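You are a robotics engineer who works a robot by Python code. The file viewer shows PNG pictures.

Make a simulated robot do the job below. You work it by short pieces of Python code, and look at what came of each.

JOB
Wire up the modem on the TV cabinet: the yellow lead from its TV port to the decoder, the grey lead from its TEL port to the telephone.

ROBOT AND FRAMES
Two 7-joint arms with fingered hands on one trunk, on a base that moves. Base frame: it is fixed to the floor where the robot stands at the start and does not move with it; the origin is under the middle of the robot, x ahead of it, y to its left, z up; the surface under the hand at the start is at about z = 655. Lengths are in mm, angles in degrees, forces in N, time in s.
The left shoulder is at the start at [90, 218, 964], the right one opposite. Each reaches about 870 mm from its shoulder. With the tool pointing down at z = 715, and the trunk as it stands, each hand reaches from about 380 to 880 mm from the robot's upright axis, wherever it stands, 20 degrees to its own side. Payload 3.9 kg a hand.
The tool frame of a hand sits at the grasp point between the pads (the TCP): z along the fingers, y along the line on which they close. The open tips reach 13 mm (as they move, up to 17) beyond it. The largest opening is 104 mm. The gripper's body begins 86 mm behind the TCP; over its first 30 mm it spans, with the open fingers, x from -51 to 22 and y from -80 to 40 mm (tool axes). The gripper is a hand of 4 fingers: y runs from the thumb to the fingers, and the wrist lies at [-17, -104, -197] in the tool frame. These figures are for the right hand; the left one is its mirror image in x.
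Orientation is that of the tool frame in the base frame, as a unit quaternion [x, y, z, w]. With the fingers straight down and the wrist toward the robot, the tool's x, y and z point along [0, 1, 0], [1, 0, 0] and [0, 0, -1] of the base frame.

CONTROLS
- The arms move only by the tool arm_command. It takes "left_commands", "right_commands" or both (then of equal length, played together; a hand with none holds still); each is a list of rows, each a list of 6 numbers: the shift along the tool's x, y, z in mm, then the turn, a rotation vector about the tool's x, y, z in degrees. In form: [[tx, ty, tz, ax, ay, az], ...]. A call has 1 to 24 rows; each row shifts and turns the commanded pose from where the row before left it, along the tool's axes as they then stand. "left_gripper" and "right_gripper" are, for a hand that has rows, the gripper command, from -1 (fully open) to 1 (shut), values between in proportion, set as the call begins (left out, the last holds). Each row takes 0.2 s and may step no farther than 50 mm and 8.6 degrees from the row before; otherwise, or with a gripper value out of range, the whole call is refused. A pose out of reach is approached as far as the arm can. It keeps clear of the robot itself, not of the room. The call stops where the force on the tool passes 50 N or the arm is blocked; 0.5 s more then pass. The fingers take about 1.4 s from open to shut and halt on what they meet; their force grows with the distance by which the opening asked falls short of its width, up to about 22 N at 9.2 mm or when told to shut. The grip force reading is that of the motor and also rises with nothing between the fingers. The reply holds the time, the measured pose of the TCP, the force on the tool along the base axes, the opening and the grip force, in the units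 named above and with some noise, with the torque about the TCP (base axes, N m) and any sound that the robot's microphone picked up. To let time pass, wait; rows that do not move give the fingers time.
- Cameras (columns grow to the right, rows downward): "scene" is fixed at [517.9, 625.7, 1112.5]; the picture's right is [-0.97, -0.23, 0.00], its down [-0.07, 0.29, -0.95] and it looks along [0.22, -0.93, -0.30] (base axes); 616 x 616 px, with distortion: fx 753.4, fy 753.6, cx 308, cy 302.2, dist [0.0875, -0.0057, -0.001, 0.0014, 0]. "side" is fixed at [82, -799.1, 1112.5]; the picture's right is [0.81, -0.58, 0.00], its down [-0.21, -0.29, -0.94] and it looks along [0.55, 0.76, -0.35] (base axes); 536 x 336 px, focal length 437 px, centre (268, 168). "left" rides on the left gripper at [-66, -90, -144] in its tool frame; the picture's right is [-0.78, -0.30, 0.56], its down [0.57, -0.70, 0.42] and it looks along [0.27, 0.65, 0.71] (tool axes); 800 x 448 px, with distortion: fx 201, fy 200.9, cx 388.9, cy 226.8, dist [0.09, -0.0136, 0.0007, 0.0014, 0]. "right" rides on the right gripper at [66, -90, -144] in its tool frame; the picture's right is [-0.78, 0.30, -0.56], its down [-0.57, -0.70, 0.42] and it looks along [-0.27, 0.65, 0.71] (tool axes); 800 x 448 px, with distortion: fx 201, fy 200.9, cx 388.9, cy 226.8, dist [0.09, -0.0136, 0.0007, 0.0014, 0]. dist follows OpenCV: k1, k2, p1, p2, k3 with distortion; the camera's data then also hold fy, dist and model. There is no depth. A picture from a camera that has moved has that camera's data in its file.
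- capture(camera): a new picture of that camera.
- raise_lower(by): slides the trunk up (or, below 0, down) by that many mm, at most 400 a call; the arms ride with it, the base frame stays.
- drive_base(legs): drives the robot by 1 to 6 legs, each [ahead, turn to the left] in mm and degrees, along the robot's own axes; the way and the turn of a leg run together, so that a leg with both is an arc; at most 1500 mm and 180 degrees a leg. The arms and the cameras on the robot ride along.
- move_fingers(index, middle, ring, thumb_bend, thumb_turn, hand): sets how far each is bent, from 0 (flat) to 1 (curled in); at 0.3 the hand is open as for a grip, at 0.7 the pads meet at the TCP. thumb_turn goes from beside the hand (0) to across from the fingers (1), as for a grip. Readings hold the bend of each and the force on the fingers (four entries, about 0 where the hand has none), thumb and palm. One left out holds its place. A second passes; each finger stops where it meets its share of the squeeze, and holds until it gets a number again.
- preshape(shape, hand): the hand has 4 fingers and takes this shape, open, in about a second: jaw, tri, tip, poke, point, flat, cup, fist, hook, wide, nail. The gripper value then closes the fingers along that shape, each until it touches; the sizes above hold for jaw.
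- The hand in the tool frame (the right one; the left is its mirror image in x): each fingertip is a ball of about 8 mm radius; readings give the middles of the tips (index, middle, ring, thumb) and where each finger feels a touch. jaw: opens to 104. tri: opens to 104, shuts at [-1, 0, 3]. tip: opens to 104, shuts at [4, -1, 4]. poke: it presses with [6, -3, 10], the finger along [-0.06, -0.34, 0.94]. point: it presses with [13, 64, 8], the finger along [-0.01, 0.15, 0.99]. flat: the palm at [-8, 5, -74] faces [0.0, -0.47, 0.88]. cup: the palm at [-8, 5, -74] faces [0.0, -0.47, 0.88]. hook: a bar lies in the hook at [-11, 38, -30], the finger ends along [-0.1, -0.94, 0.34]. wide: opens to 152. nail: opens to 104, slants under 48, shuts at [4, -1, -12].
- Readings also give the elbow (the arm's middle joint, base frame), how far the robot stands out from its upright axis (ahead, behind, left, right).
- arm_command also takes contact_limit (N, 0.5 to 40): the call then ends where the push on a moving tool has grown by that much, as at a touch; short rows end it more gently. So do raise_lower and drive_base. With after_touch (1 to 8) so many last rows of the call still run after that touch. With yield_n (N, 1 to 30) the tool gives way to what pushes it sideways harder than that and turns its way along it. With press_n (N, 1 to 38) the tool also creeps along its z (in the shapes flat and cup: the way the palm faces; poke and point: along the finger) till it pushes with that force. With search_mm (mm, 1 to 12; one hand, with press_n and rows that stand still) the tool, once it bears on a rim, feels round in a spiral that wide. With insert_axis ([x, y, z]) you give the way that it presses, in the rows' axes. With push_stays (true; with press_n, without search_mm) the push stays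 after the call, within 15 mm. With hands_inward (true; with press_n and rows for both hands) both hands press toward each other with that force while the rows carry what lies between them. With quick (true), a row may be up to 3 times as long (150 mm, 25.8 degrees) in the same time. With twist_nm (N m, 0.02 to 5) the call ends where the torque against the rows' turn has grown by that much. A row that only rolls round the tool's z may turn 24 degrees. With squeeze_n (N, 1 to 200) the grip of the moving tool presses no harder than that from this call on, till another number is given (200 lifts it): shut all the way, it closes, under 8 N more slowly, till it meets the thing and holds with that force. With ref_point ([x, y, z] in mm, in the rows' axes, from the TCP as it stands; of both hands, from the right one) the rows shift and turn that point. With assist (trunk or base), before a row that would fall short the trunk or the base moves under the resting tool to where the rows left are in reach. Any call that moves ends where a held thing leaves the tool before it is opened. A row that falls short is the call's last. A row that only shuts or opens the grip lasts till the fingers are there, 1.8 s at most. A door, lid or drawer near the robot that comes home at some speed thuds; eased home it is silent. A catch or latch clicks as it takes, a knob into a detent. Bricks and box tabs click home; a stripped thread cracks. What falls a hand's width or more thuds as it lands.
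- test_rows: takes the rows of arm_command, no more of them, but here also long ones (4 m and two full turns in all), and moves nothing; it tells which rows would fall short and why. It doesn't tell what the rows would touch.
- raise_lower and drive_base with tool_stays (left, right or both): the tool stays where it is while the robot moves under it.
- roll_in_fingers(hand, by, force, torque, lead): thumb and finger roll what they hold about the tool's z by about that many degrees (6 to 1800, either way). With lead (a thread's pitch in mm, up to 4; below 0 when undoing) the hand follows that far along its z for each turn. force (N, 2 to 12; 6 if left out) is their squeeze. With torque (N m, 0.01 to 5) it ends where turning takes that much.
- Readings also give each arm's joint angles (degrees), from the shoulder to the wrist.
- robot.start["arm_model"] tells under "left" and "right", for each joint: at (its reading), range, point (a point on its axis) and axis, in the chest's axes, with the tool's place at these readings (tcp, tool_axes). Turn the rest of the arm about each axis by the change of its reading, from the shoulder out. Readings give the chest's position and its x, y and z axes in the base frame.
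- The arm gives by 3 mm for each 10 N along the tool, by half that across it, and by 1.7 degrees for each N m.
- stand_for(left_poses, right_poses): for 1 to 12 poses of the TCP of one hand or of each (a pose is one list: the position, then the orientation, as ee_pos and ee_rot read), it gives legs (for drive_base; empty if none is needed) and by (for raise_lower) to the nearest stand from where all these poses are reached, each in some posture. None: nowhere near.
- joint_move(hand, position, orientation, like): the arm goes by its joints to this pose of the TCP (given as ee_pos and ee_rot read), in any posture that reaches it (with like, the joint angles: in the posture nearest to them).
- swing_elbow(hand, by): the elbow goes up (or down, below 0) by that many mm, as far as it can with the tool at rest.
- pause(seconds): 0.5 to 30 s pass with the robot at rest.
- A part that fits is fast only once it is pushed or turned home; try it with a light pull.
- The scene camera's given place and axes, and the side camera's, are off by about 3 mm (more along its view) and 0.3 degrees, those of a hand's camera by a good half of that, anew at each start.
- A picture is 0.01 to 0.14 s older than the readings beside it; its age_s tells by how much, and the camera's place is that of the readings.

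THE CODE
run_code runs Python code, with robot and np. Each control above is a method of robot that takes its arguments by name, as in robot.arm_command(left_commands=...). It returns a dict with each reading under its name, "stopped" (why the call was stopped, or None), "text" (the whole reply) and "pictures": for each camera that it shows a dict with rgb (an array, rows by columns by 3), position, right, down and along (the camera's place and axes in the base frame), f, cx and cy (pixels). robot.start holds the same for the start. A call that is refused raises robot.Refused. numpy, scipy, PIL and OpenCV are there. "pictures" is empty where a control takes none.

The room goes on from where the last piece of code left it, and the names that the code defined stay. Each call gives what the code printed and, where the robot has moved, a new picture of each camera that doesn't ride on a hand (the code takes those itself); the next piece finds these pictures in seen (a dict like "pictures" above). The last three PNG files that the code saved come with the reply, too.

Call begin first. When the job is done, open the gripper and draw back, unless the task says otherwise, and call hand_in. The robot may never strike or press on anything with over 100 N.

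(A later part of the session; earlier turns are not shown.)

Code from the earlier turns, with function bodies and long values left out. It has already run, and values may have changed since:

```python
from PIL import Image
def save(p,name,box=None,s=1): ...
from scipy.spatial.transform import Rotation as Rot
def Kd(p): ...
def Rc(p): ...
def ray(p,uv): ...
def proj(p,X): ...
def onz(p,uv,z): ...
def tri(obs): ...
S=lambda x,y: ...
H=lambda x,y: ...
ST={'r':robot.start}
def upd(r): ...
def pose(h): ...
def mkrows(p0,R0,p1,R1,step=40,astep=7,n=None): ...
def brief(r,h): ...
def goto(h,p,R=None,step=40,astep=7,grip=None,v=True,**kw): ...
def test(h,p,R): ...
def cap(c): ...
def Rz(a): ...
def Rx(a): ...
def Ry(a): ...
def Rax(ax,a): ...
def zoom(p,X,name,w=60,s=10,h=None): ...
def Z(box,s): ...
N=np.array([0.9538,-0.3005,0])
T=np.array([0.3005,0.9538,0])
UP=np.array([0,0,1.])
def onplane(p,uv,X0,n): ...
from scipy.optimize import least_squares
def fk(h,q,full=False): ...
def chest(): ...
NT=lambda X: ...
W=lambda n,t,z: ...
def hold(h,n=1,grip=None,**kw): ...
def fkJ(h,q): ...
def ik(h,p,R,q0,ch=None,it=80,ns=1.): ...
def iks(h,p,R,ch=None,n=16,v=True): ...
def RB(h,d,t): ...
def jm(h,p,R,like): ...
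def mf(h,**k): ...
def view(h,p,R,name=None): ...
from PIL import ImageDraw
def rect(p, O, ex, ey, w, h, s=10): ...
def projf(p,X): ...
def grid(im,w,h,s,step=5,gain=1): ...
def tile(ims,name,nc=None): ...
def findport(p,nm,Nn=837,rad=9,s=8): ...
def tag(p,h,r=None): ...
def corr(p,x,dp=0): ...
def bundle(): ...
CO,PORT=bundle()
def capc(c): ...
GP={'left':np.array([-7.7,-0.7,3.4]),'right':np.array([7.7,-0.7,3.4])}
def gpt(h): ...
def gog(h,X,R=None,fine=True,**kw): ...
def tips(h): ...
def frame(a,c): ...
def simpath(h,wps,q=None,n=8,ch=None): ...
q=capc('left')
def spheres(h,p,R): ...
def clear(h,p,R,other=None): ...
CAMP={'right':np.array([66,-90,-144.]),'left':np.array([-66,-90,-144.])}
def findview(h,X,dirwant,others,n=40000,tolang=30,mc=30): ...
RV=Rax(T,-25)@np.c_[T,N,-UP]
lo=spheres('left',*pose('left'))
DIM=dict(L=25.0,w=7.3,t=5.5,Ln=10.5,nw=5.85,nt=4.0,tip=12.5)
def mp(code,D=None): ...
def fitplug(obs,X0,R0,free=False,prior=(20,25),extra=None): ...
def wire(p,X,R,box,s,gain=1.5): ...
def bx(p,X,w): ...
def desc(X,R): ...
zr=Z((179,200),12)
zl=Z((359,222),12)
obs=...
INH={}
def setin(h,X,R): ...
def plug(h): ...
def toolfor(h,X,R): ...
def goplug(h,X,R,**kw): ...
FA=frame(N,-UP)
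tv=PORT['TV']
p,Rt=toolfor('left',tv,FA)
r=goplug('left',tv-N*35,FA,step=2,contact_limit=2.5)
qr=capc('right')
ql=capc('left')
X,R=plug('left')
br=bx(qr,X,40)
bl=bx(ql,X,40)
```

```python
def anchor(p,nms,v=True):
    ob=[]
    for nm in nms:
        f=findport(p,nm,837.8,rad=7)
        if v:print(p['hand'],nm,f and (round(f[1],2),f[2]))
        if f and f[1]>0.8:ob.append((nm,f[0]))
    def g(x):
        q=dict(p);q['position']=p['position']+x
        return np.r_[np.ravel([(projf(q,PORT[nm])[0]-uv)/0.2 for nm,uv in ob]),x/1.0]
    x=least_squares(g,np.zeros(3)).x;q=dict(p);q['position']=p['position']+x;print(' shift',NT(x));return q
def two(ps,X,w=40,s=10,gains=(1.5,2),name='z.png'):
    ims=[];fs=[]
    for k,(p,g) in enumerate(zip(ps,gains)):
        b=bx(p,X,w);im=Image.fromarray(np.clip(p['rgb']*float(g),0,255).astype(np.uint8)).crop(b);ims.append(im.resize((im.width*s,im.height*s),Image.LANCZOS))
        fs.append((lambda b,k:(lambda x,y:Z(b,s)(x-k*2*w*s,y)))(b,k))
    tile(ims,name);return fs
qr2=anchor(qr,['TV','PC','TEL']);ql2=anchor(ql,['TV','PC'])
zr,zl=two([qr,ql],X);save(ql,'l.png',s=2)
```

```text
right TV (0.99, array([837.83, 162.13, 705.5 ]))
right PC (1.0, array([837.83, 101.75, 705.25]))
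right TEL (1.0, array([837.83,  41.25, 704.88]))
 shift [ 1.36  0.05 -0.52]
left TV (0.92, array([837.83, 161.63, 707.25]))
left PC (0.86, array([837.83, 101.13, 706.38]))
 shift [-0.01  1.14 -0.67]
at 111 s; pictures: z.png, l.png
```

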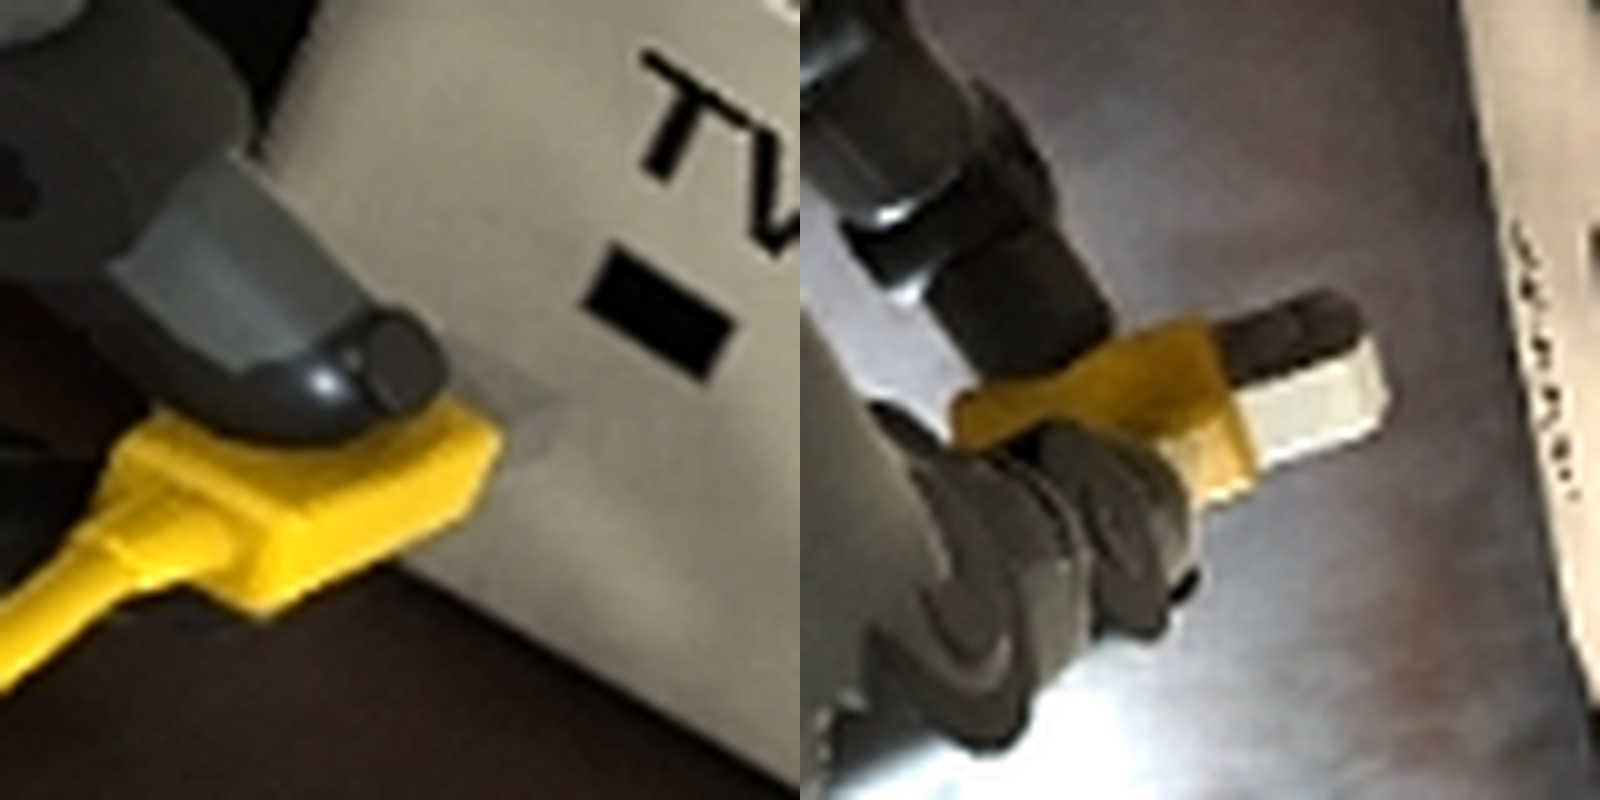

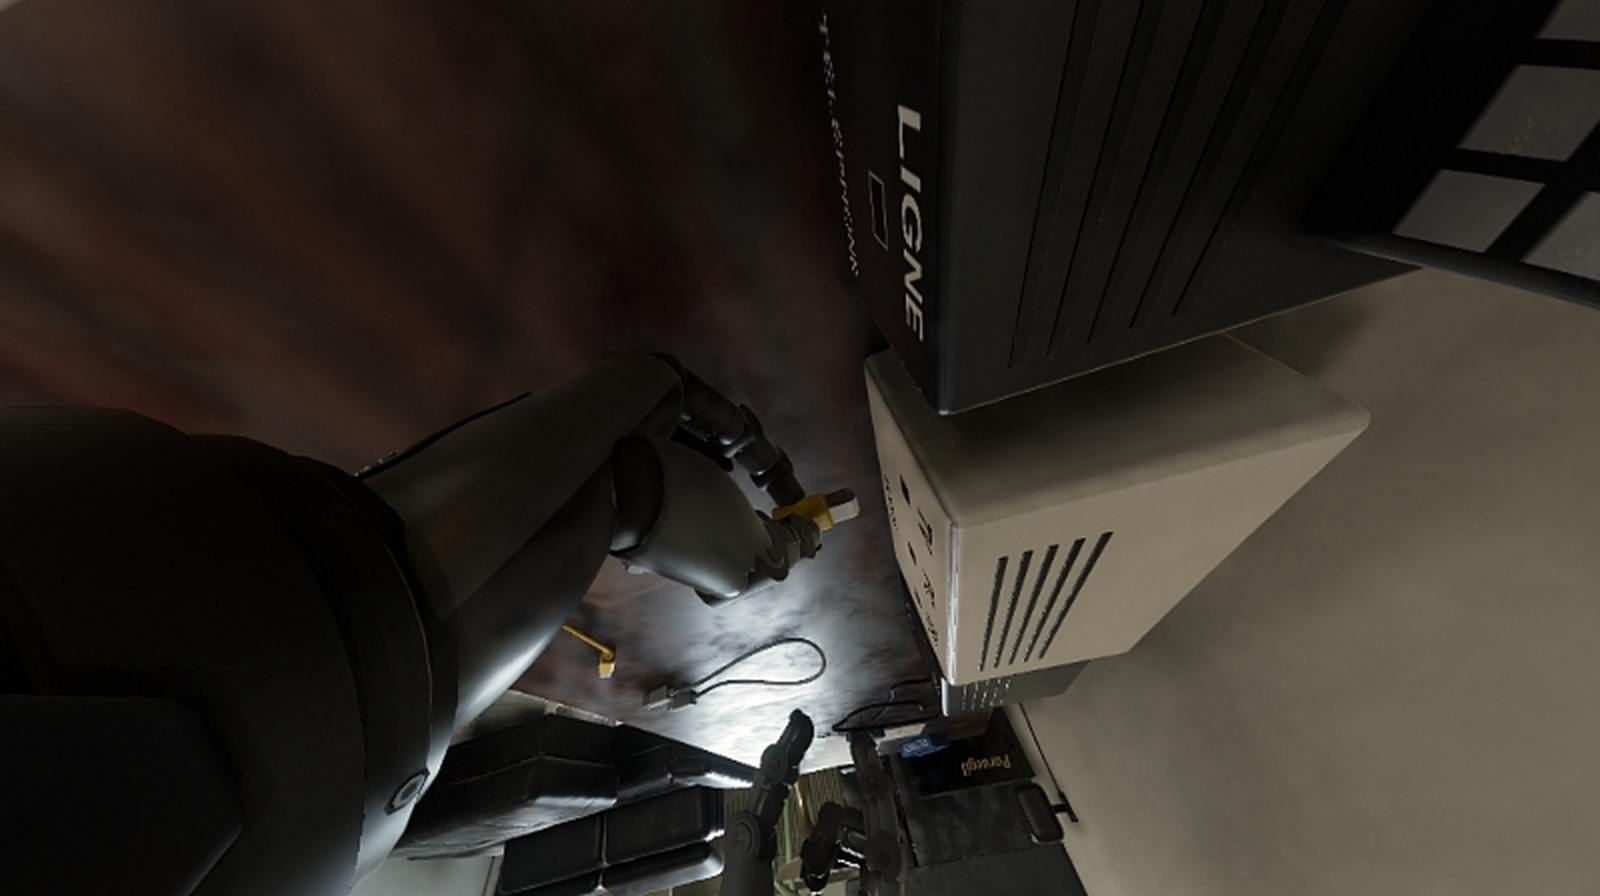

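```python
obs=[(qr2,c,zr(*u)) for c,u in {'B+-':(283,525),'B--':(122,442),'B++':(258,615),'B-+':(90,515),'F+-':(502,435),'F++':(468,508),'N+-':(575,402),'N++':(545,452)}.items()]
obs+=[(ql2,c,zl(*u)) for c,u in {'N--':(1358,352),'N+-':(1378,425),'F--':(1222,400),'F+-':(1255,485),'F-+':(1200,315),'B-+':(950,398),'N-+':(1330,288)}.items()]
X,R=fitplug(obs,*plug('left'));desc(X,R);print('nose rel port',NT(X+R[:,0]*13-tv))
tile([wire(qr2,X,R,br,10),wire(ql2,X,R,bl,10,2)],'z.png');setin('left',X,R)
```

```text
rms px 0.44 sd [0.22 0.18 0.2  1.37 0.66 0.59] 
front [803.37 161.53 703.92] a [ 1.    0.01 -0.01] b [ 0.01 -1.    0.04] c [-0.01 -0.04 -1.  ] yaw 0.5 pitch -0.7 roll(b up) 2.4
nose rel port [-21.67   0.01  -1.86]
in tool [-21.42   5.53  12.16] [-0.94 -0.12  0.31] [-0.08  0.99  0.14]
at 111 s; pictures: z.png
```

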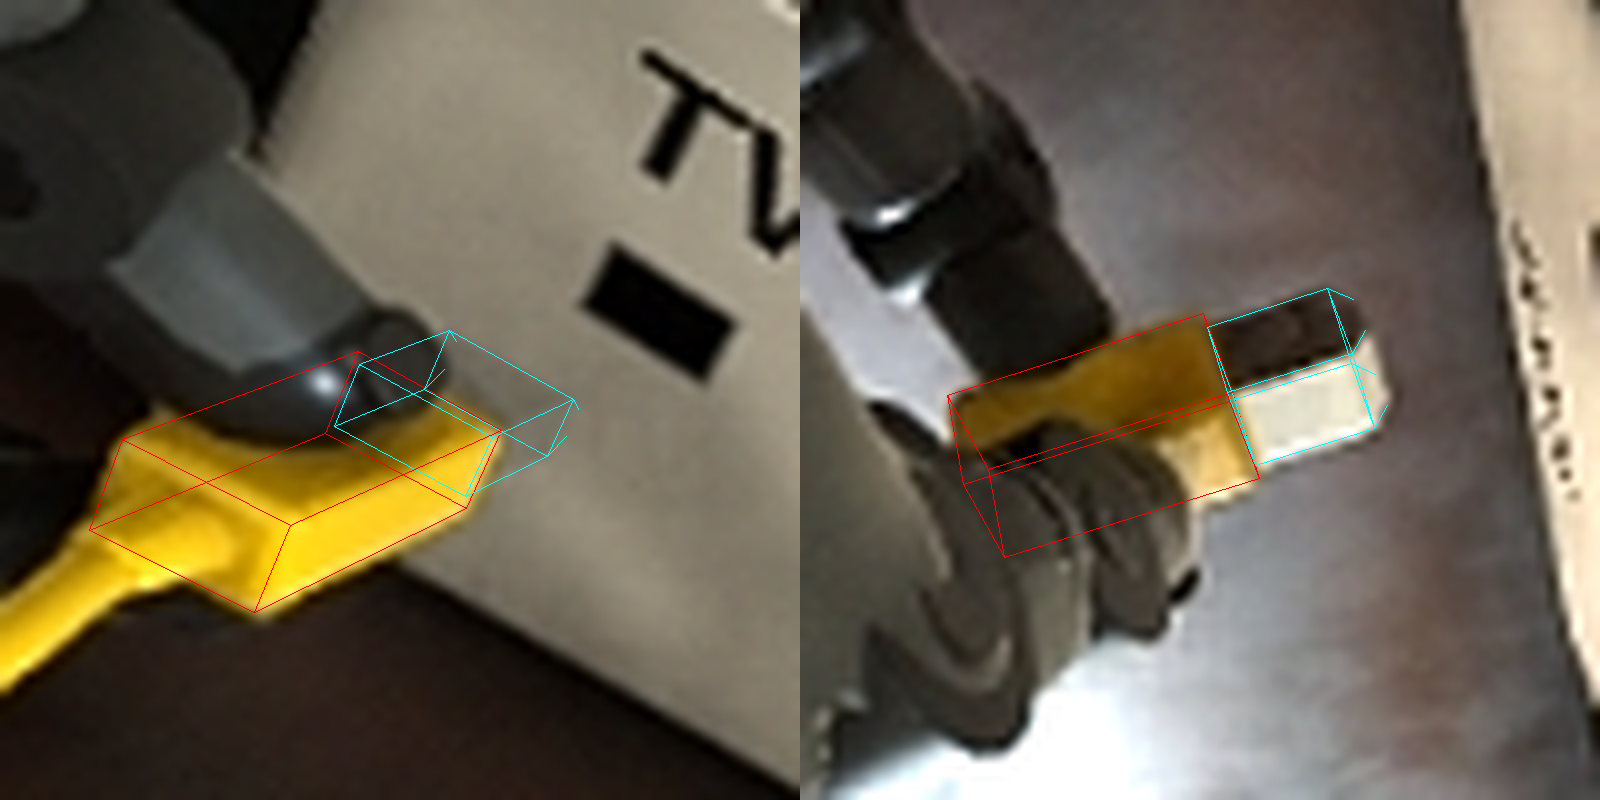

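```python
def rel(h,d,step=2,rot=None,about=None,nh=2,v=True,**kw):
    p,R=pose(h);d=np.array(d,float);R1=R
    if rot is not None:
        R1=rot@R;about=p if about is None else about;d=d+(rot@(p-about)+about-p)
    rows=mkrows(p,R,p+d,R1,step,2)
    if len(rows)+nh>24:rows=mkrows(p,R,p+d,R1,n=24-nh)
    r=upd(robot.arm_command(**{h+'_commands':rows+[[0]*6]*nh},**kw))
    if v:
        print(h,'t',r['clock'],'F(NTZ)',NT(r[h+'_force']),'ff',r[h+'_finger forces'],'stop',r['stopped'],'G',NT(gpt(h)))
        for l in r['text'].split('\n'):
            if any(w in l for w in('sound','click','thud','heard','felt','search','crack')):print('  >>',l)
    return r
def look2(hh,X,gains=(1.5,2),w=40,s=10,name='z.png'):
    ps=[capc(c) for c in hh];return ps,two(ps,X,w,s,gains,name)
r=rel('left',N*18.5+UP*1.9,step=2,contact_limit=3)
desc(*plug('left'))
(qr,ql),(zr,zl)=look2(['right','left'],tv-N*12)
```

```text
left t 113.6 F(NTZ) [-0.44  0.39  0.1 ] ff [13.5, 0.0, 0.0, 0.0, 13.3, 0.1] stop None G [808.41 164.97 713.1 ]
front [823.24 161.71 704.52] a [ 1.    0.01 -0.01] b [ 0.01 -1.    0.04] c [-0.01 -0.04 -1.  ] yaw 0.5 pitch -0.7 roll(b up) 2.4
at 114 s; pictures: scene, side, z.png
```

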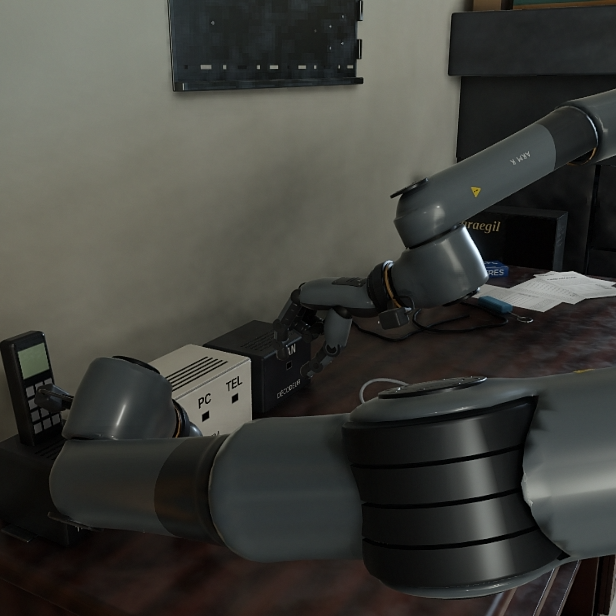

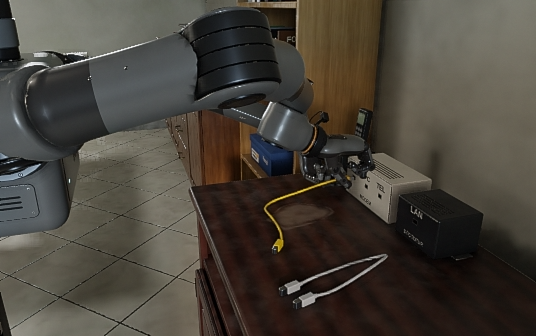

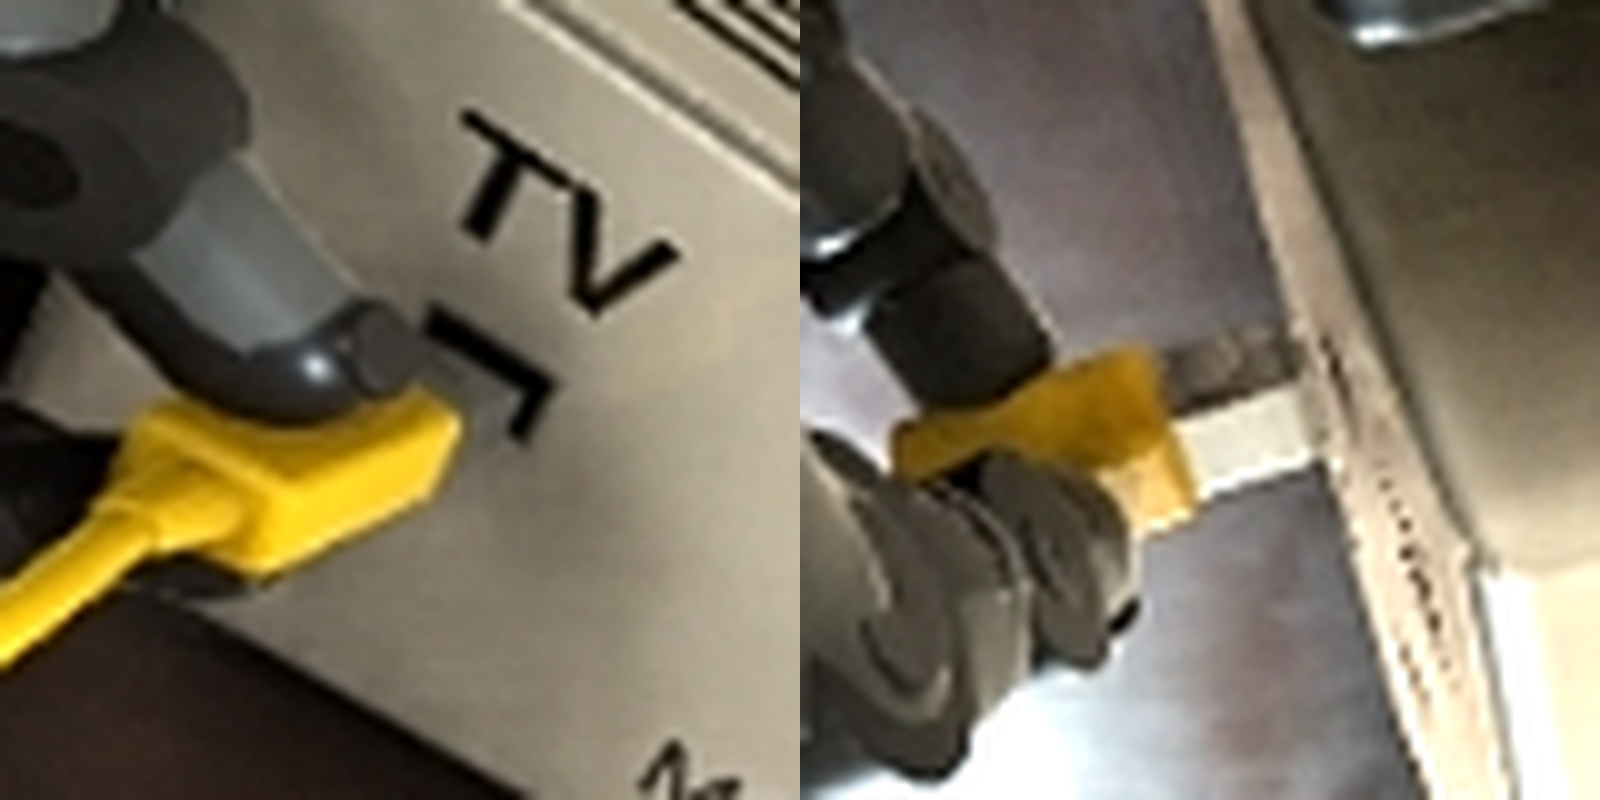

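```python
qr2=anchor(qr,['PC','TEL','LIGNE'])
def portwire(im,p,X,box,s):
    d=ImageDraw.Draw(im);c=[X+T*a*6.8+UP*b*4.85 for a,b in[(1,1),(1,-1),(-1,-1),(-1,1),(1,1)]]
    u=(projf(p,np.array(c))-np.array(box[:2])+.5)*s-.5;d.line([tuple(x) for x in u],fill=(0,255,0));return im
def shiftto(p,X,uv):
    o,v=ray(p,uv);e=(X-o)-v*((X-o)@v);q=dict(p);q['position']=p['position']+e;print('shift',NT(e));return q
ql2=shiftto(ql,tv,zl(1335,365))
obs=[(qr2,c,zr(*u)) for c,u in {'B+-':(277,492),'B--':(135,415),'B++':(252,578),'B-+':(105,490),'F+-':(462,415),'F++':(432,485),'N+-':(530,385)}.items()]
obs+=[(ql2,c,zl(*u)) for c,u in {'N--':(1295,385),'N+-':(1315,455),'F--':(1163,428),'F+-':(1195,512),'F-+':(1143,345),'B-+':(892,428),'N-+':(1268,322)}.items()]
X,R=fitplug(obs,*plug('left'));desc(X,R);print('nose rel port',NT(X+R[:,0]*13-tv))
br=bx(qr,tv-N*12,40);bl=bx(ql,tv-N*12,40)
tile([portwire(wire(qr2,X,R,br,10),qr2,tv,br,10),portwire(wire(ql2,X,R,bl,10,2),ql2,tv,bl,10)],'z.png')
```

```text
right PC (0.99, array([837.83, 101.75, 705.25]))
right TEL (0.99, array([837.83,  41.25, 704.88]))
right LIGNE (0.35, array([837.83, 284.01, 714.5 ]))
 shift [0.73 0.17 0.01]
shift [ 0.32 -0.51  0.76]
rms px 0.41 sd [0.22 0.23 0.22 1.46 0.81 0.71] 
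front [822.18 161.63 706.83] a [ 1.   -0.01  0.01] b [-0.01 -1.    0.05] c [ 0.01 -0.05 -1.  ] yaw -0.5 pitch 0.8 roll(b up) 2.8
nose rel port [-2.86 -0.12  1.38]
at 114 s; pictures: z.png
```

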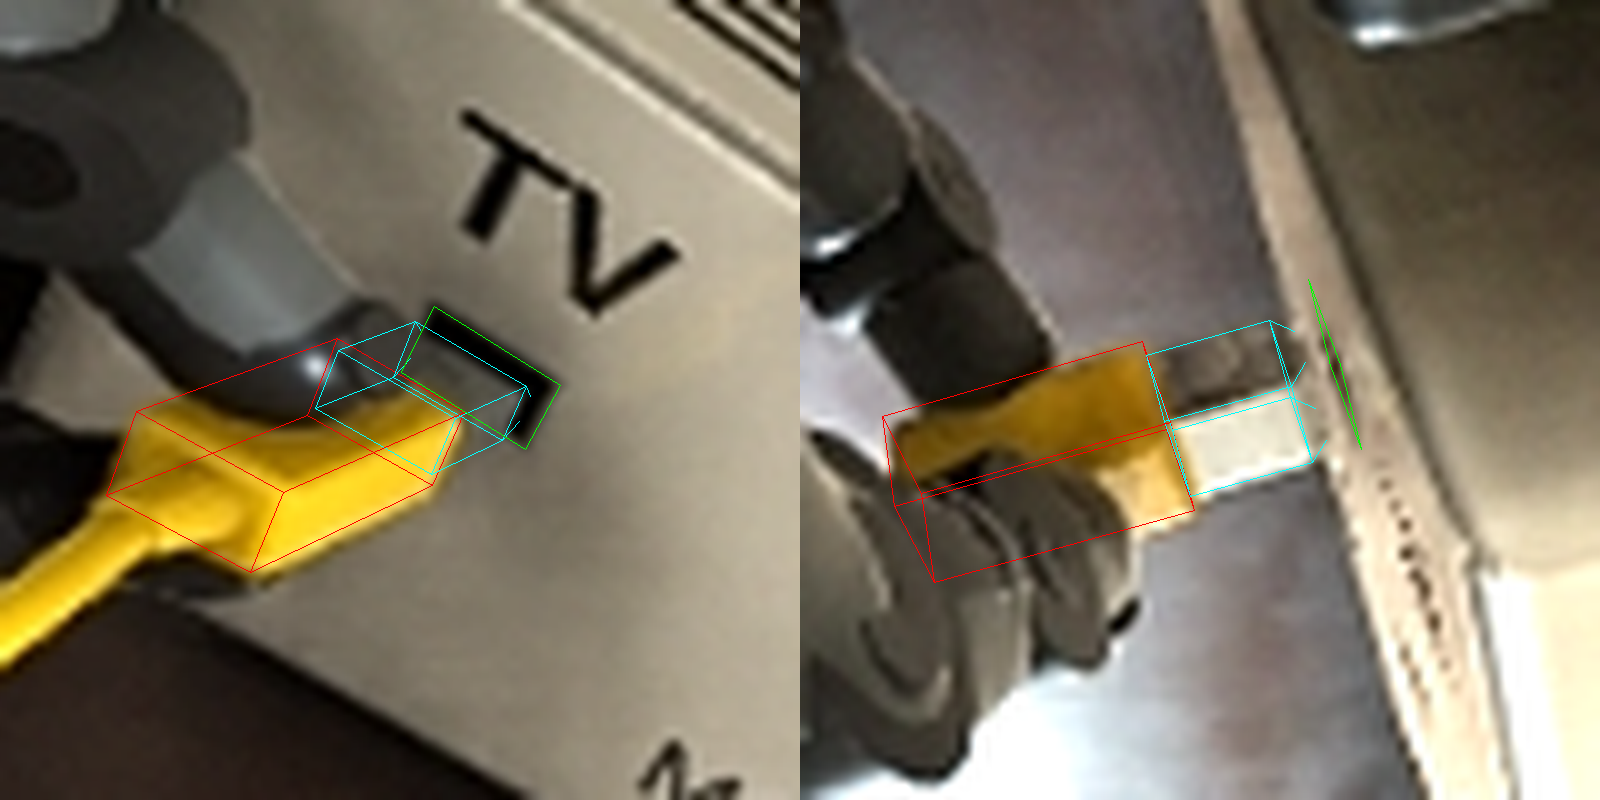

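```python
r=rel('left',-UP*0.6,nh=1)
r=rel('left',N*11,step=0.7,contact_limit=3)
print(r['left_fingertips'],r.get('left_touch'))
(qr,ql),(zr,zl)=look2(['right','left'],tv-N*12)
```

```text
left t 114.4 F(NTZ) [-1.58  0.03 -0.3 ] ff [13.5, 0.1, 0.1, 0.0, 13.3, 0.0] stop None G [808.45 163.54 711.1 ]
left t 117.9 F(NTZ) [-1.13  0.27  0.5 ] ff [13.3, 0.0, 0.0, 0.0, 13.5, 0.1] stop stopped in row 15 (left hand): the force on the tool changed by as much as was asked; the commanded pose now lies on the row's line, as far along as the tool got G [815.84 164.37 712.79]
[[-8.1, 16.2, 3.0], [11.6, -3.5, -45.7], [29.8, -7.3, -54.1], [-5.9, -6.1, 1.3]] [[-8.2, 11.5, 1.8], None, None, [-6.3, -0.8, 2.1]]
at 118 s; pictures: scene, side, z.png
```

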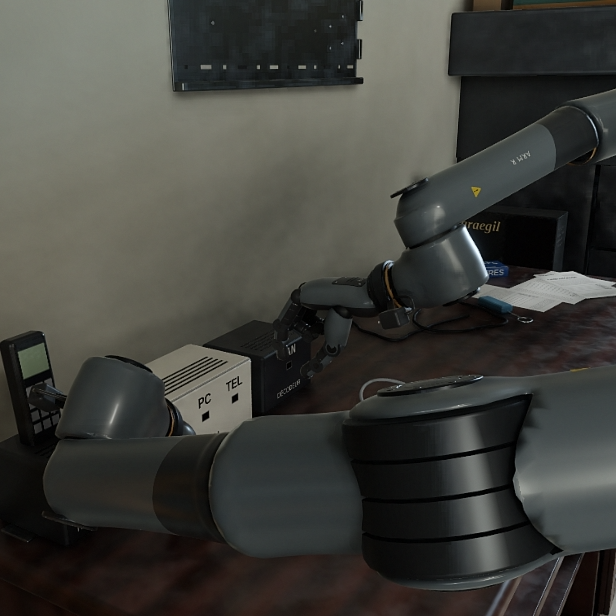

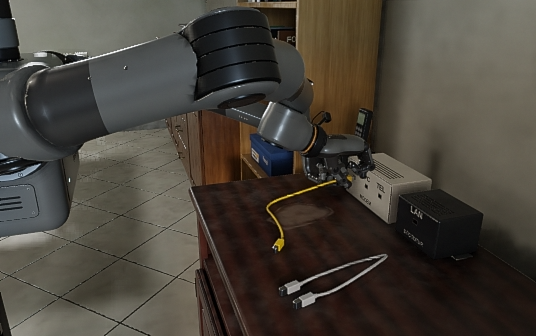

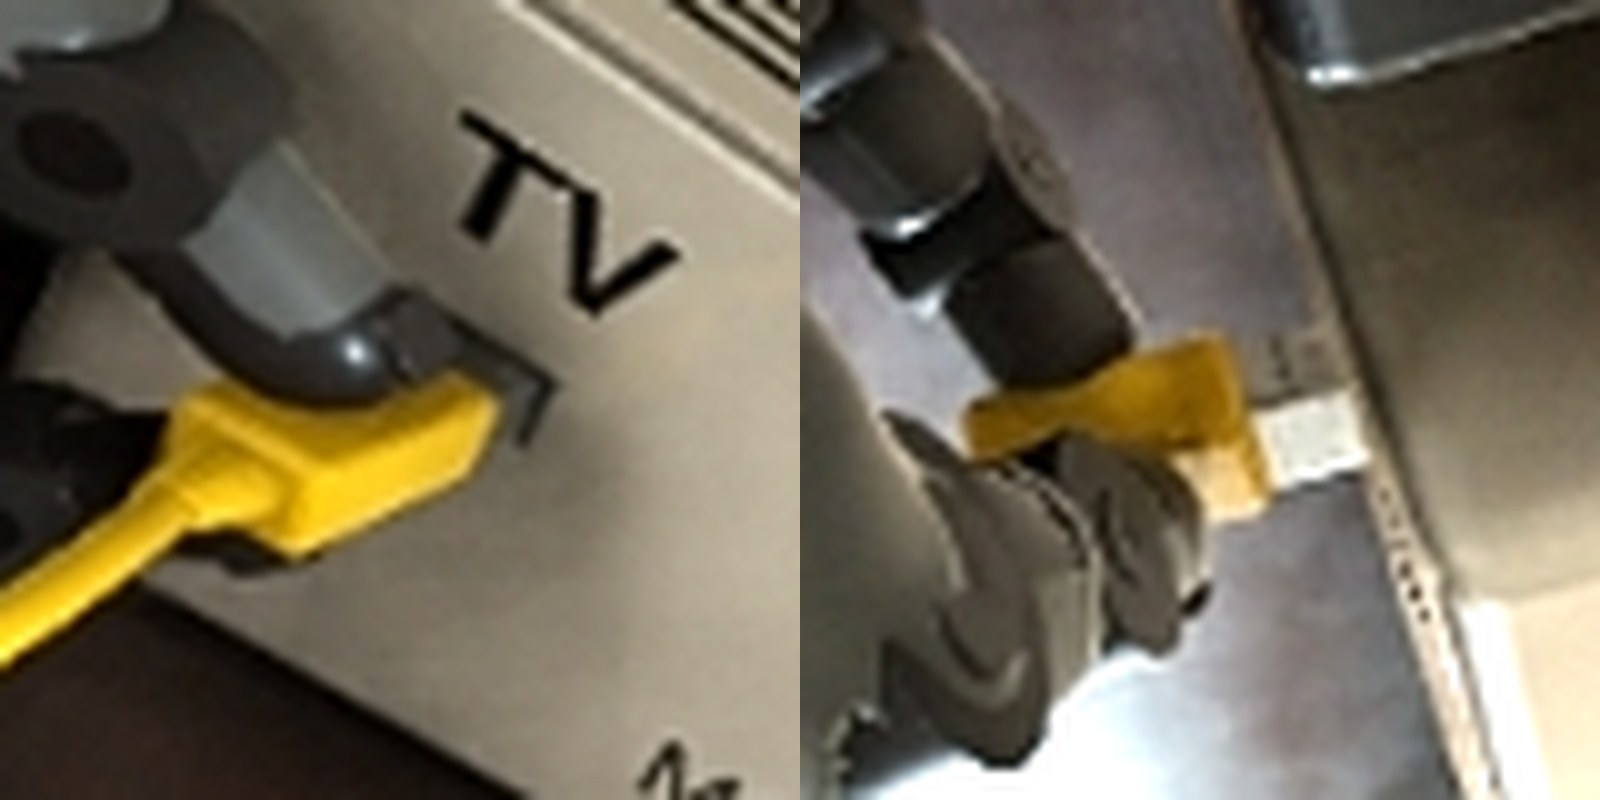

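```python
def mforce(h):
    r=ST['r'];return NT(r.get(h+'_mean force',r[h+'_force']))
for i in range(4):
    r=rel('left',N*1.5,step=0.75,nh=3)
    print('   mean',mforce('left'),r['left_fingertips'][0],r['left_fingertips'][3],r.get('left_touch'))
    if mforce('left')[0]<-7 or r['stopped']:break
(qr,ql),(zr,zl)=look2(['right','left'],tv-N*12)
```

```text
left t 119.1 F(NTZ) [-2.   -0.63 -0.2 ] ff [13.8, 0.1, 0.0, 0.0, 13.2, 0.0] stop None G [816.06 164.66 713.08]
   mean [-2.3  -0.19 -0.03] [-8.1, 16.2, 3.0] [-5.9, -6.1, 1.3] [[-7.6, 12.5, 1.6], None, None, [-7.8, 0.0, 2.4]]
left t 120.4 F(NTZ) [-2.95 -0.62 -0.1 ] ff [13.7, 0.0, 0.1, 0.0, 13.7, 0.0] stop None G [818.24 164.14 712.38]
   mean [-2.74  0.53 -0.23] [-8.1, 16.2, 3.0] [-5.9, -6.1, 1.3] [[-8.4, 12.2, 1.7], None, None, [-6.9, 0.2, 2.2]]
left t 121.7 F(NTZ) [-5.7  -0.54  0.  ] ff [13.6, 0.0, 0.1, 0.0, 13.8, 0.0] stop None G [820.37 166.73 713.06]
   mean [-4.33  0.14 -0.49] [-8.1, 16.2, 3.0] [-5.9, -6.1, 1.3] [[-7.7, 12.2, 2.1], None, None, [-6.7, -1.0, 2.2]]
left t 123.0 F(NTZ) [-6.09  0.7   0.1 ] ff [14.1, 0.1, 0.1, 0.0, 13.6, 0.0] stop None G [820.71 166.3  713.25]
   mean [-5.2   0.76 -0.53] [-8.1, 16.2, 3.0] [-5.9, -6.1, 1.3] [[-8.3, 12.0, 3.1], None, None, [-6.5, 0.1, 1.9]]
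at 123 s; pictures: scene, side, z.png
```

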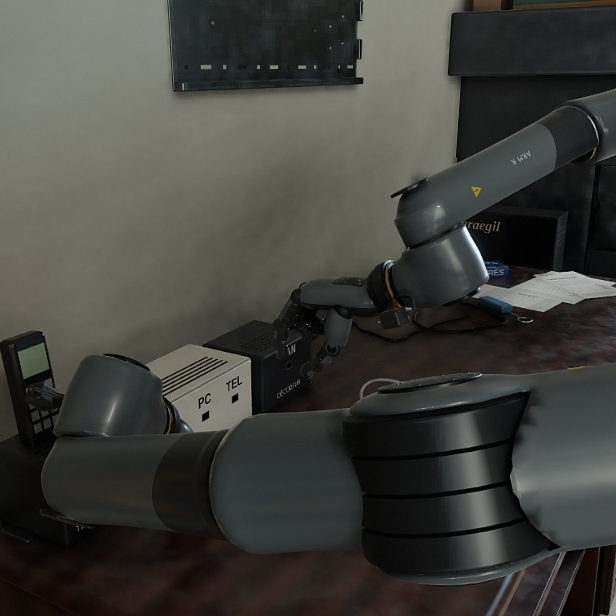

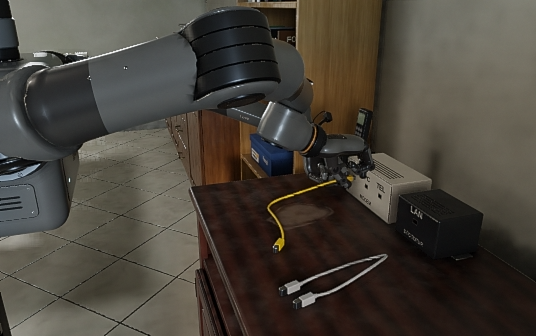

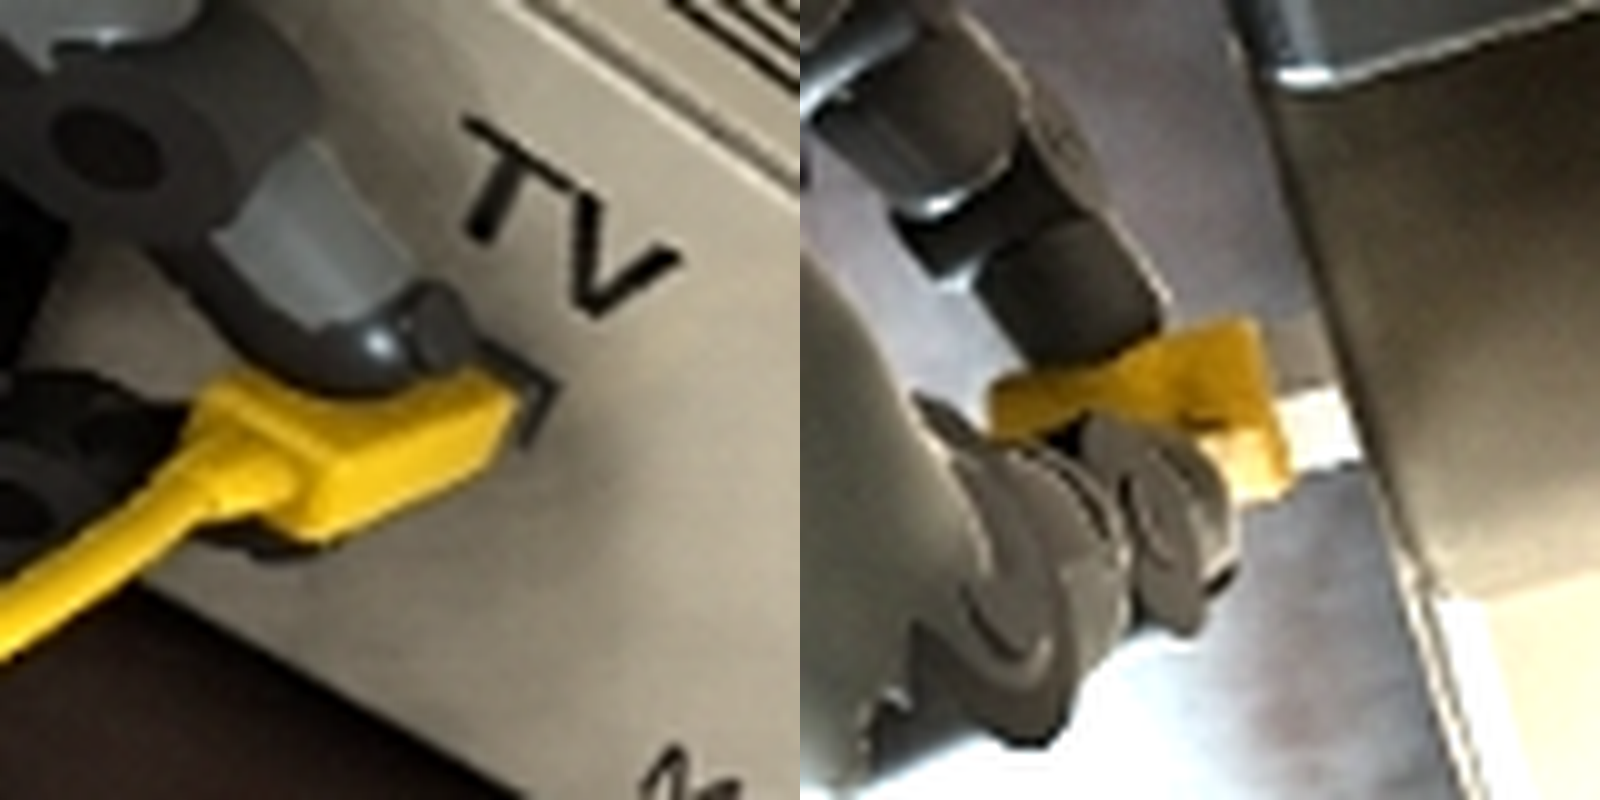

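```python
for i in range(4):
    r=rel('left',N*1.5,step=0.75,nh=3)
    print('   mean',mforce('left'),r['left_fingertips'][0],r['left_fingertips'][3],r.get('left_touch'),[k for k in r if 'sound' in k])
    if mforce('left')[0]<-10 or r['stopped']:break
(qr,ql),(zr,zl)=look2(['right','left'],tv-N*12)
```

```text
left t 124.3 F(NTZ) [-8.07  1.34 -0.8 ] ff [14.2, 0.0, 0.0, 0.0, 14.1, 0.1] stop None G [820.18 164.98 712.45]
   mean [-7.68  1.08 -0.69] [-8.1, 16.2, 3.0] [-4.7, -5.8, 0.8] [[-8.0, 11.9, 2.9], None, None, [-6.2, -0.6, 2.1]] []
left t 125.6 F(NTZ) [-10.25   1.91   0.  ] ff [14.3, 0.1, 0.1, 0.0, 14.6, 0.0] stop None G [822.   164.49 711.42]
   mean [-10.1    1.62  -0.19] [-8.1, 16.2, 3.0] [-4.7, -5.8, 0.8] [[-7.6, 12.2, 3.4], None, None, [-5.7, 0.0, 2.2]] []
at 126 s; pictures: scene, side, z.png
```

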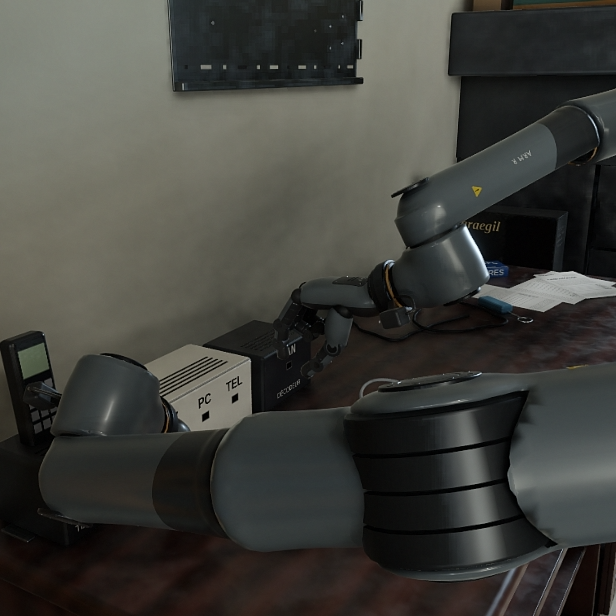

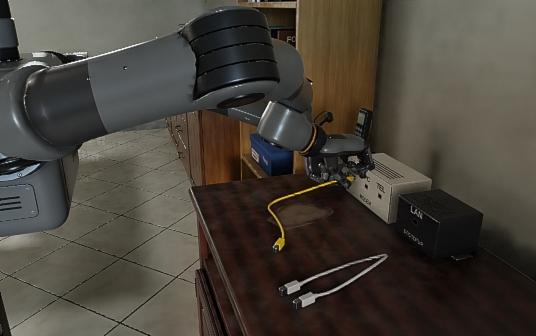

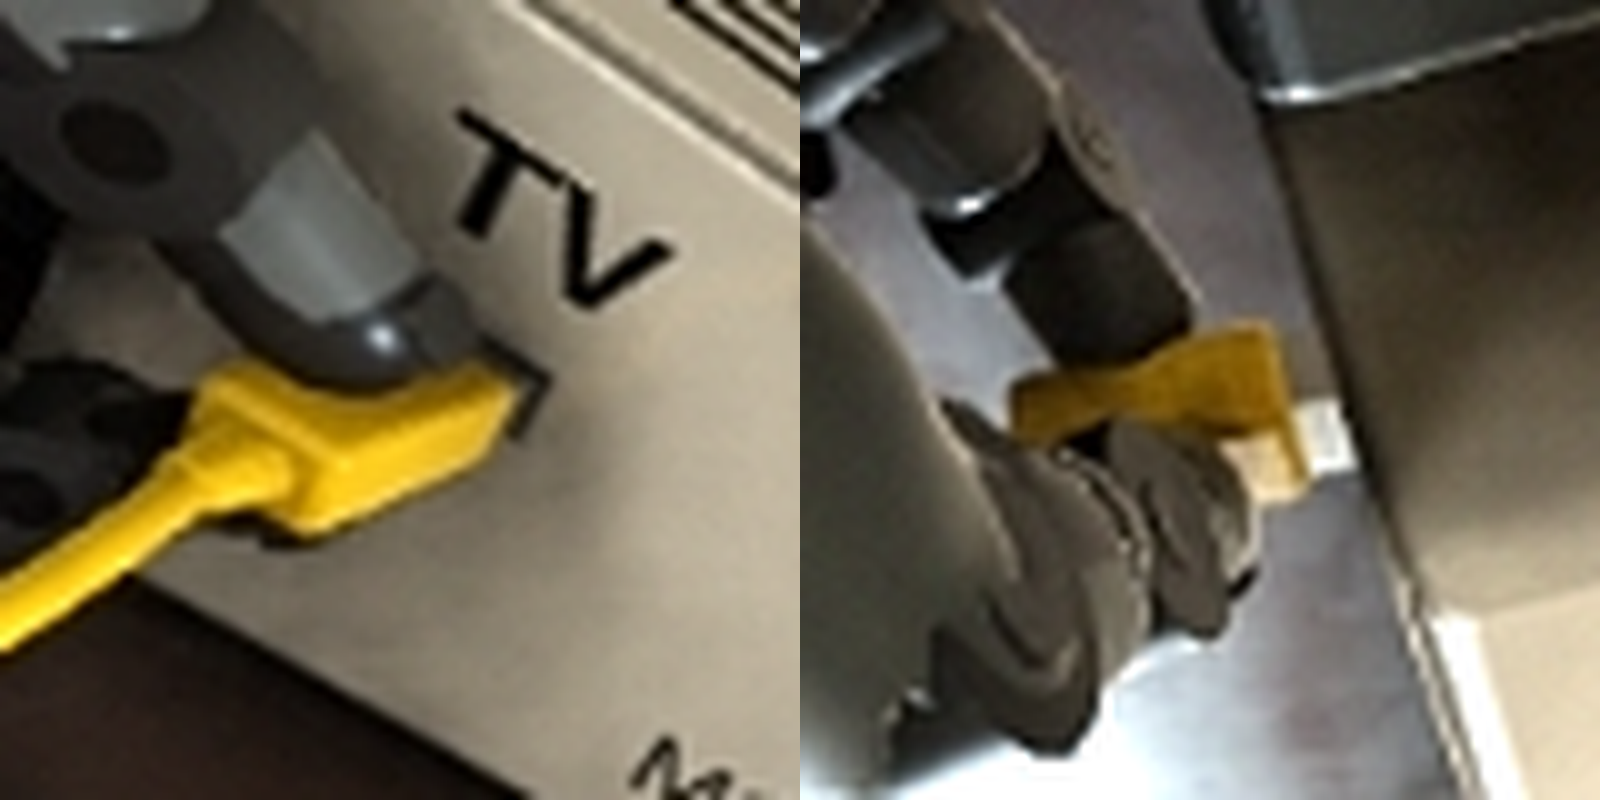

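```python
print(r['text'])
qr2=anchor(qr,['PC','TEL'])
obs=[(qr2,c,zr(*u)) for c,u in {'B+-':(330,452),'B--':(200,383),'B++':(305,535),'B-+':(172,450),'F+-':(518,388),'F++':(487,455)}.items()]
obs+=[(ql,c,zl(*u)) for c,u in {'F--':(1285,412),'F+-':(1308,495),'F-+':(1268,320),'B-+':(1012,385)}.items()]
X,R=fitplug(obs,*plug('left'));desc(X,R);print('nose rel port',NT(X+R[:,0]*13-tv))
br=bx(qr,tv-N*12,40);bl=bx(ql,tv-N*12,40)
tile([portwire(wire(qr2,X,R,br,10),qr2,tv,br,10),portwire(wire(ql,X,R,bl,10,2),ql,tv,bl,10)],'z.png')
save(ql,'l.png',s=2)
```

```text
clock: 125.6
left_ee_pos: [825.6, -87.0, 712.0]
left_ee_rot: [-0.054, 0.745, -0.664, -0.028]
left_force: [-9.2, 4.9, 0.0]
left_mean force: [-9.15, 4.58, -0.19]
left_torque: [0.03, 0.06, -0.01]
left_opening: 7.1
left_grip_force: 14.1
left_shape: fingers
left_bend: [0.64, 0.93, 0.95, 0.68, 1.0]
left_finger forces: [14.3, 0.1, 0.1, 0.0, 14.6, 0.0]
left_fingertips: [[-8.1, 16.2, 3.0], [11.6, -3.5, -45.7], [29.8, -7.3, -54.1], [-4.7, -5.8, 0.8]]
left_touch: [[-7.6, 12.2, 3.4], -, -, [-5.7, 0.0, 2.2]]
left_joint angles: [69.6, 47.6, -85.7, 48.7, -30.9, 56.3, -78.9]
left_elbow: [529.3, 276.5, 915.6]
right_ee_pos: [728.2, -215.8, 769.2]
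right_ee_rot: [0.787, 0.578, 0.129, 0.176]
right_force: [0.4, 0.3, 0.0]
right_mean force: [0.04, 0.15, -0.03]
right_torque: [-0.04, 0.02, -0.03]
right_opening: 22.7
right_grip_force: 0.0
right_shape: fingers
right_bend: [0.62, 0.93, 0.95, 0.62, 0.96]
right_finger forces: [0.0, 0.0, 0.0, 0.0, 0.0, 0.1]
right_fingertips: [[8.4, 18.6, 4.4], [-11.1, -3.6, -45.4], [-30.7, -7.3, -54.7], [8.0, -19.7, 3.2]]
right_joint angles: [100.7, 51.2, -98.2, 97.9, -141.5, 56.8, -85.3]
right_elbow: [329.7, -391.1, 1057.2]
left joints allow a turn about the tool's z of: [90.0, -20.0]
trunk travel left (down, up): [-404.0, 536.0]
robot x, y, heading: [103.2, 31.0, -17.2]
stands out: [772.0, 238.0, 430.0, 410.0]
chest position: [100.7, 32.8, 951.8]
chest axes: [[0.9545, -0.2982, 0.0011], [0.2982, 0.9545, -0.0003], [-0.0009, 0.0006, 1.0]]
stops so far: 1
right PC (1.0, array([837.83, 102.25, 705.5 ]))
right TEL (0.99, array([837.83,  41.88, 705.38]))
 shift [ 0.49 -0.36 -0.18]
rms px 0.75 sd [0.35 0.4  0.31 1.96 1.39 1.13] 
front [832.09 160.81 707.19] a [ 0.99 -0.1   0.08] b [-0.1  -0.99  0.03] c [ 0.08 -0.04 -1.  ] yaw -5.7 pitch 4.7 roll(b up) 1.7
nose rel port [ 6.94 -2.11  2.63]
at 126 s; pictures: z.png, l.png
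```

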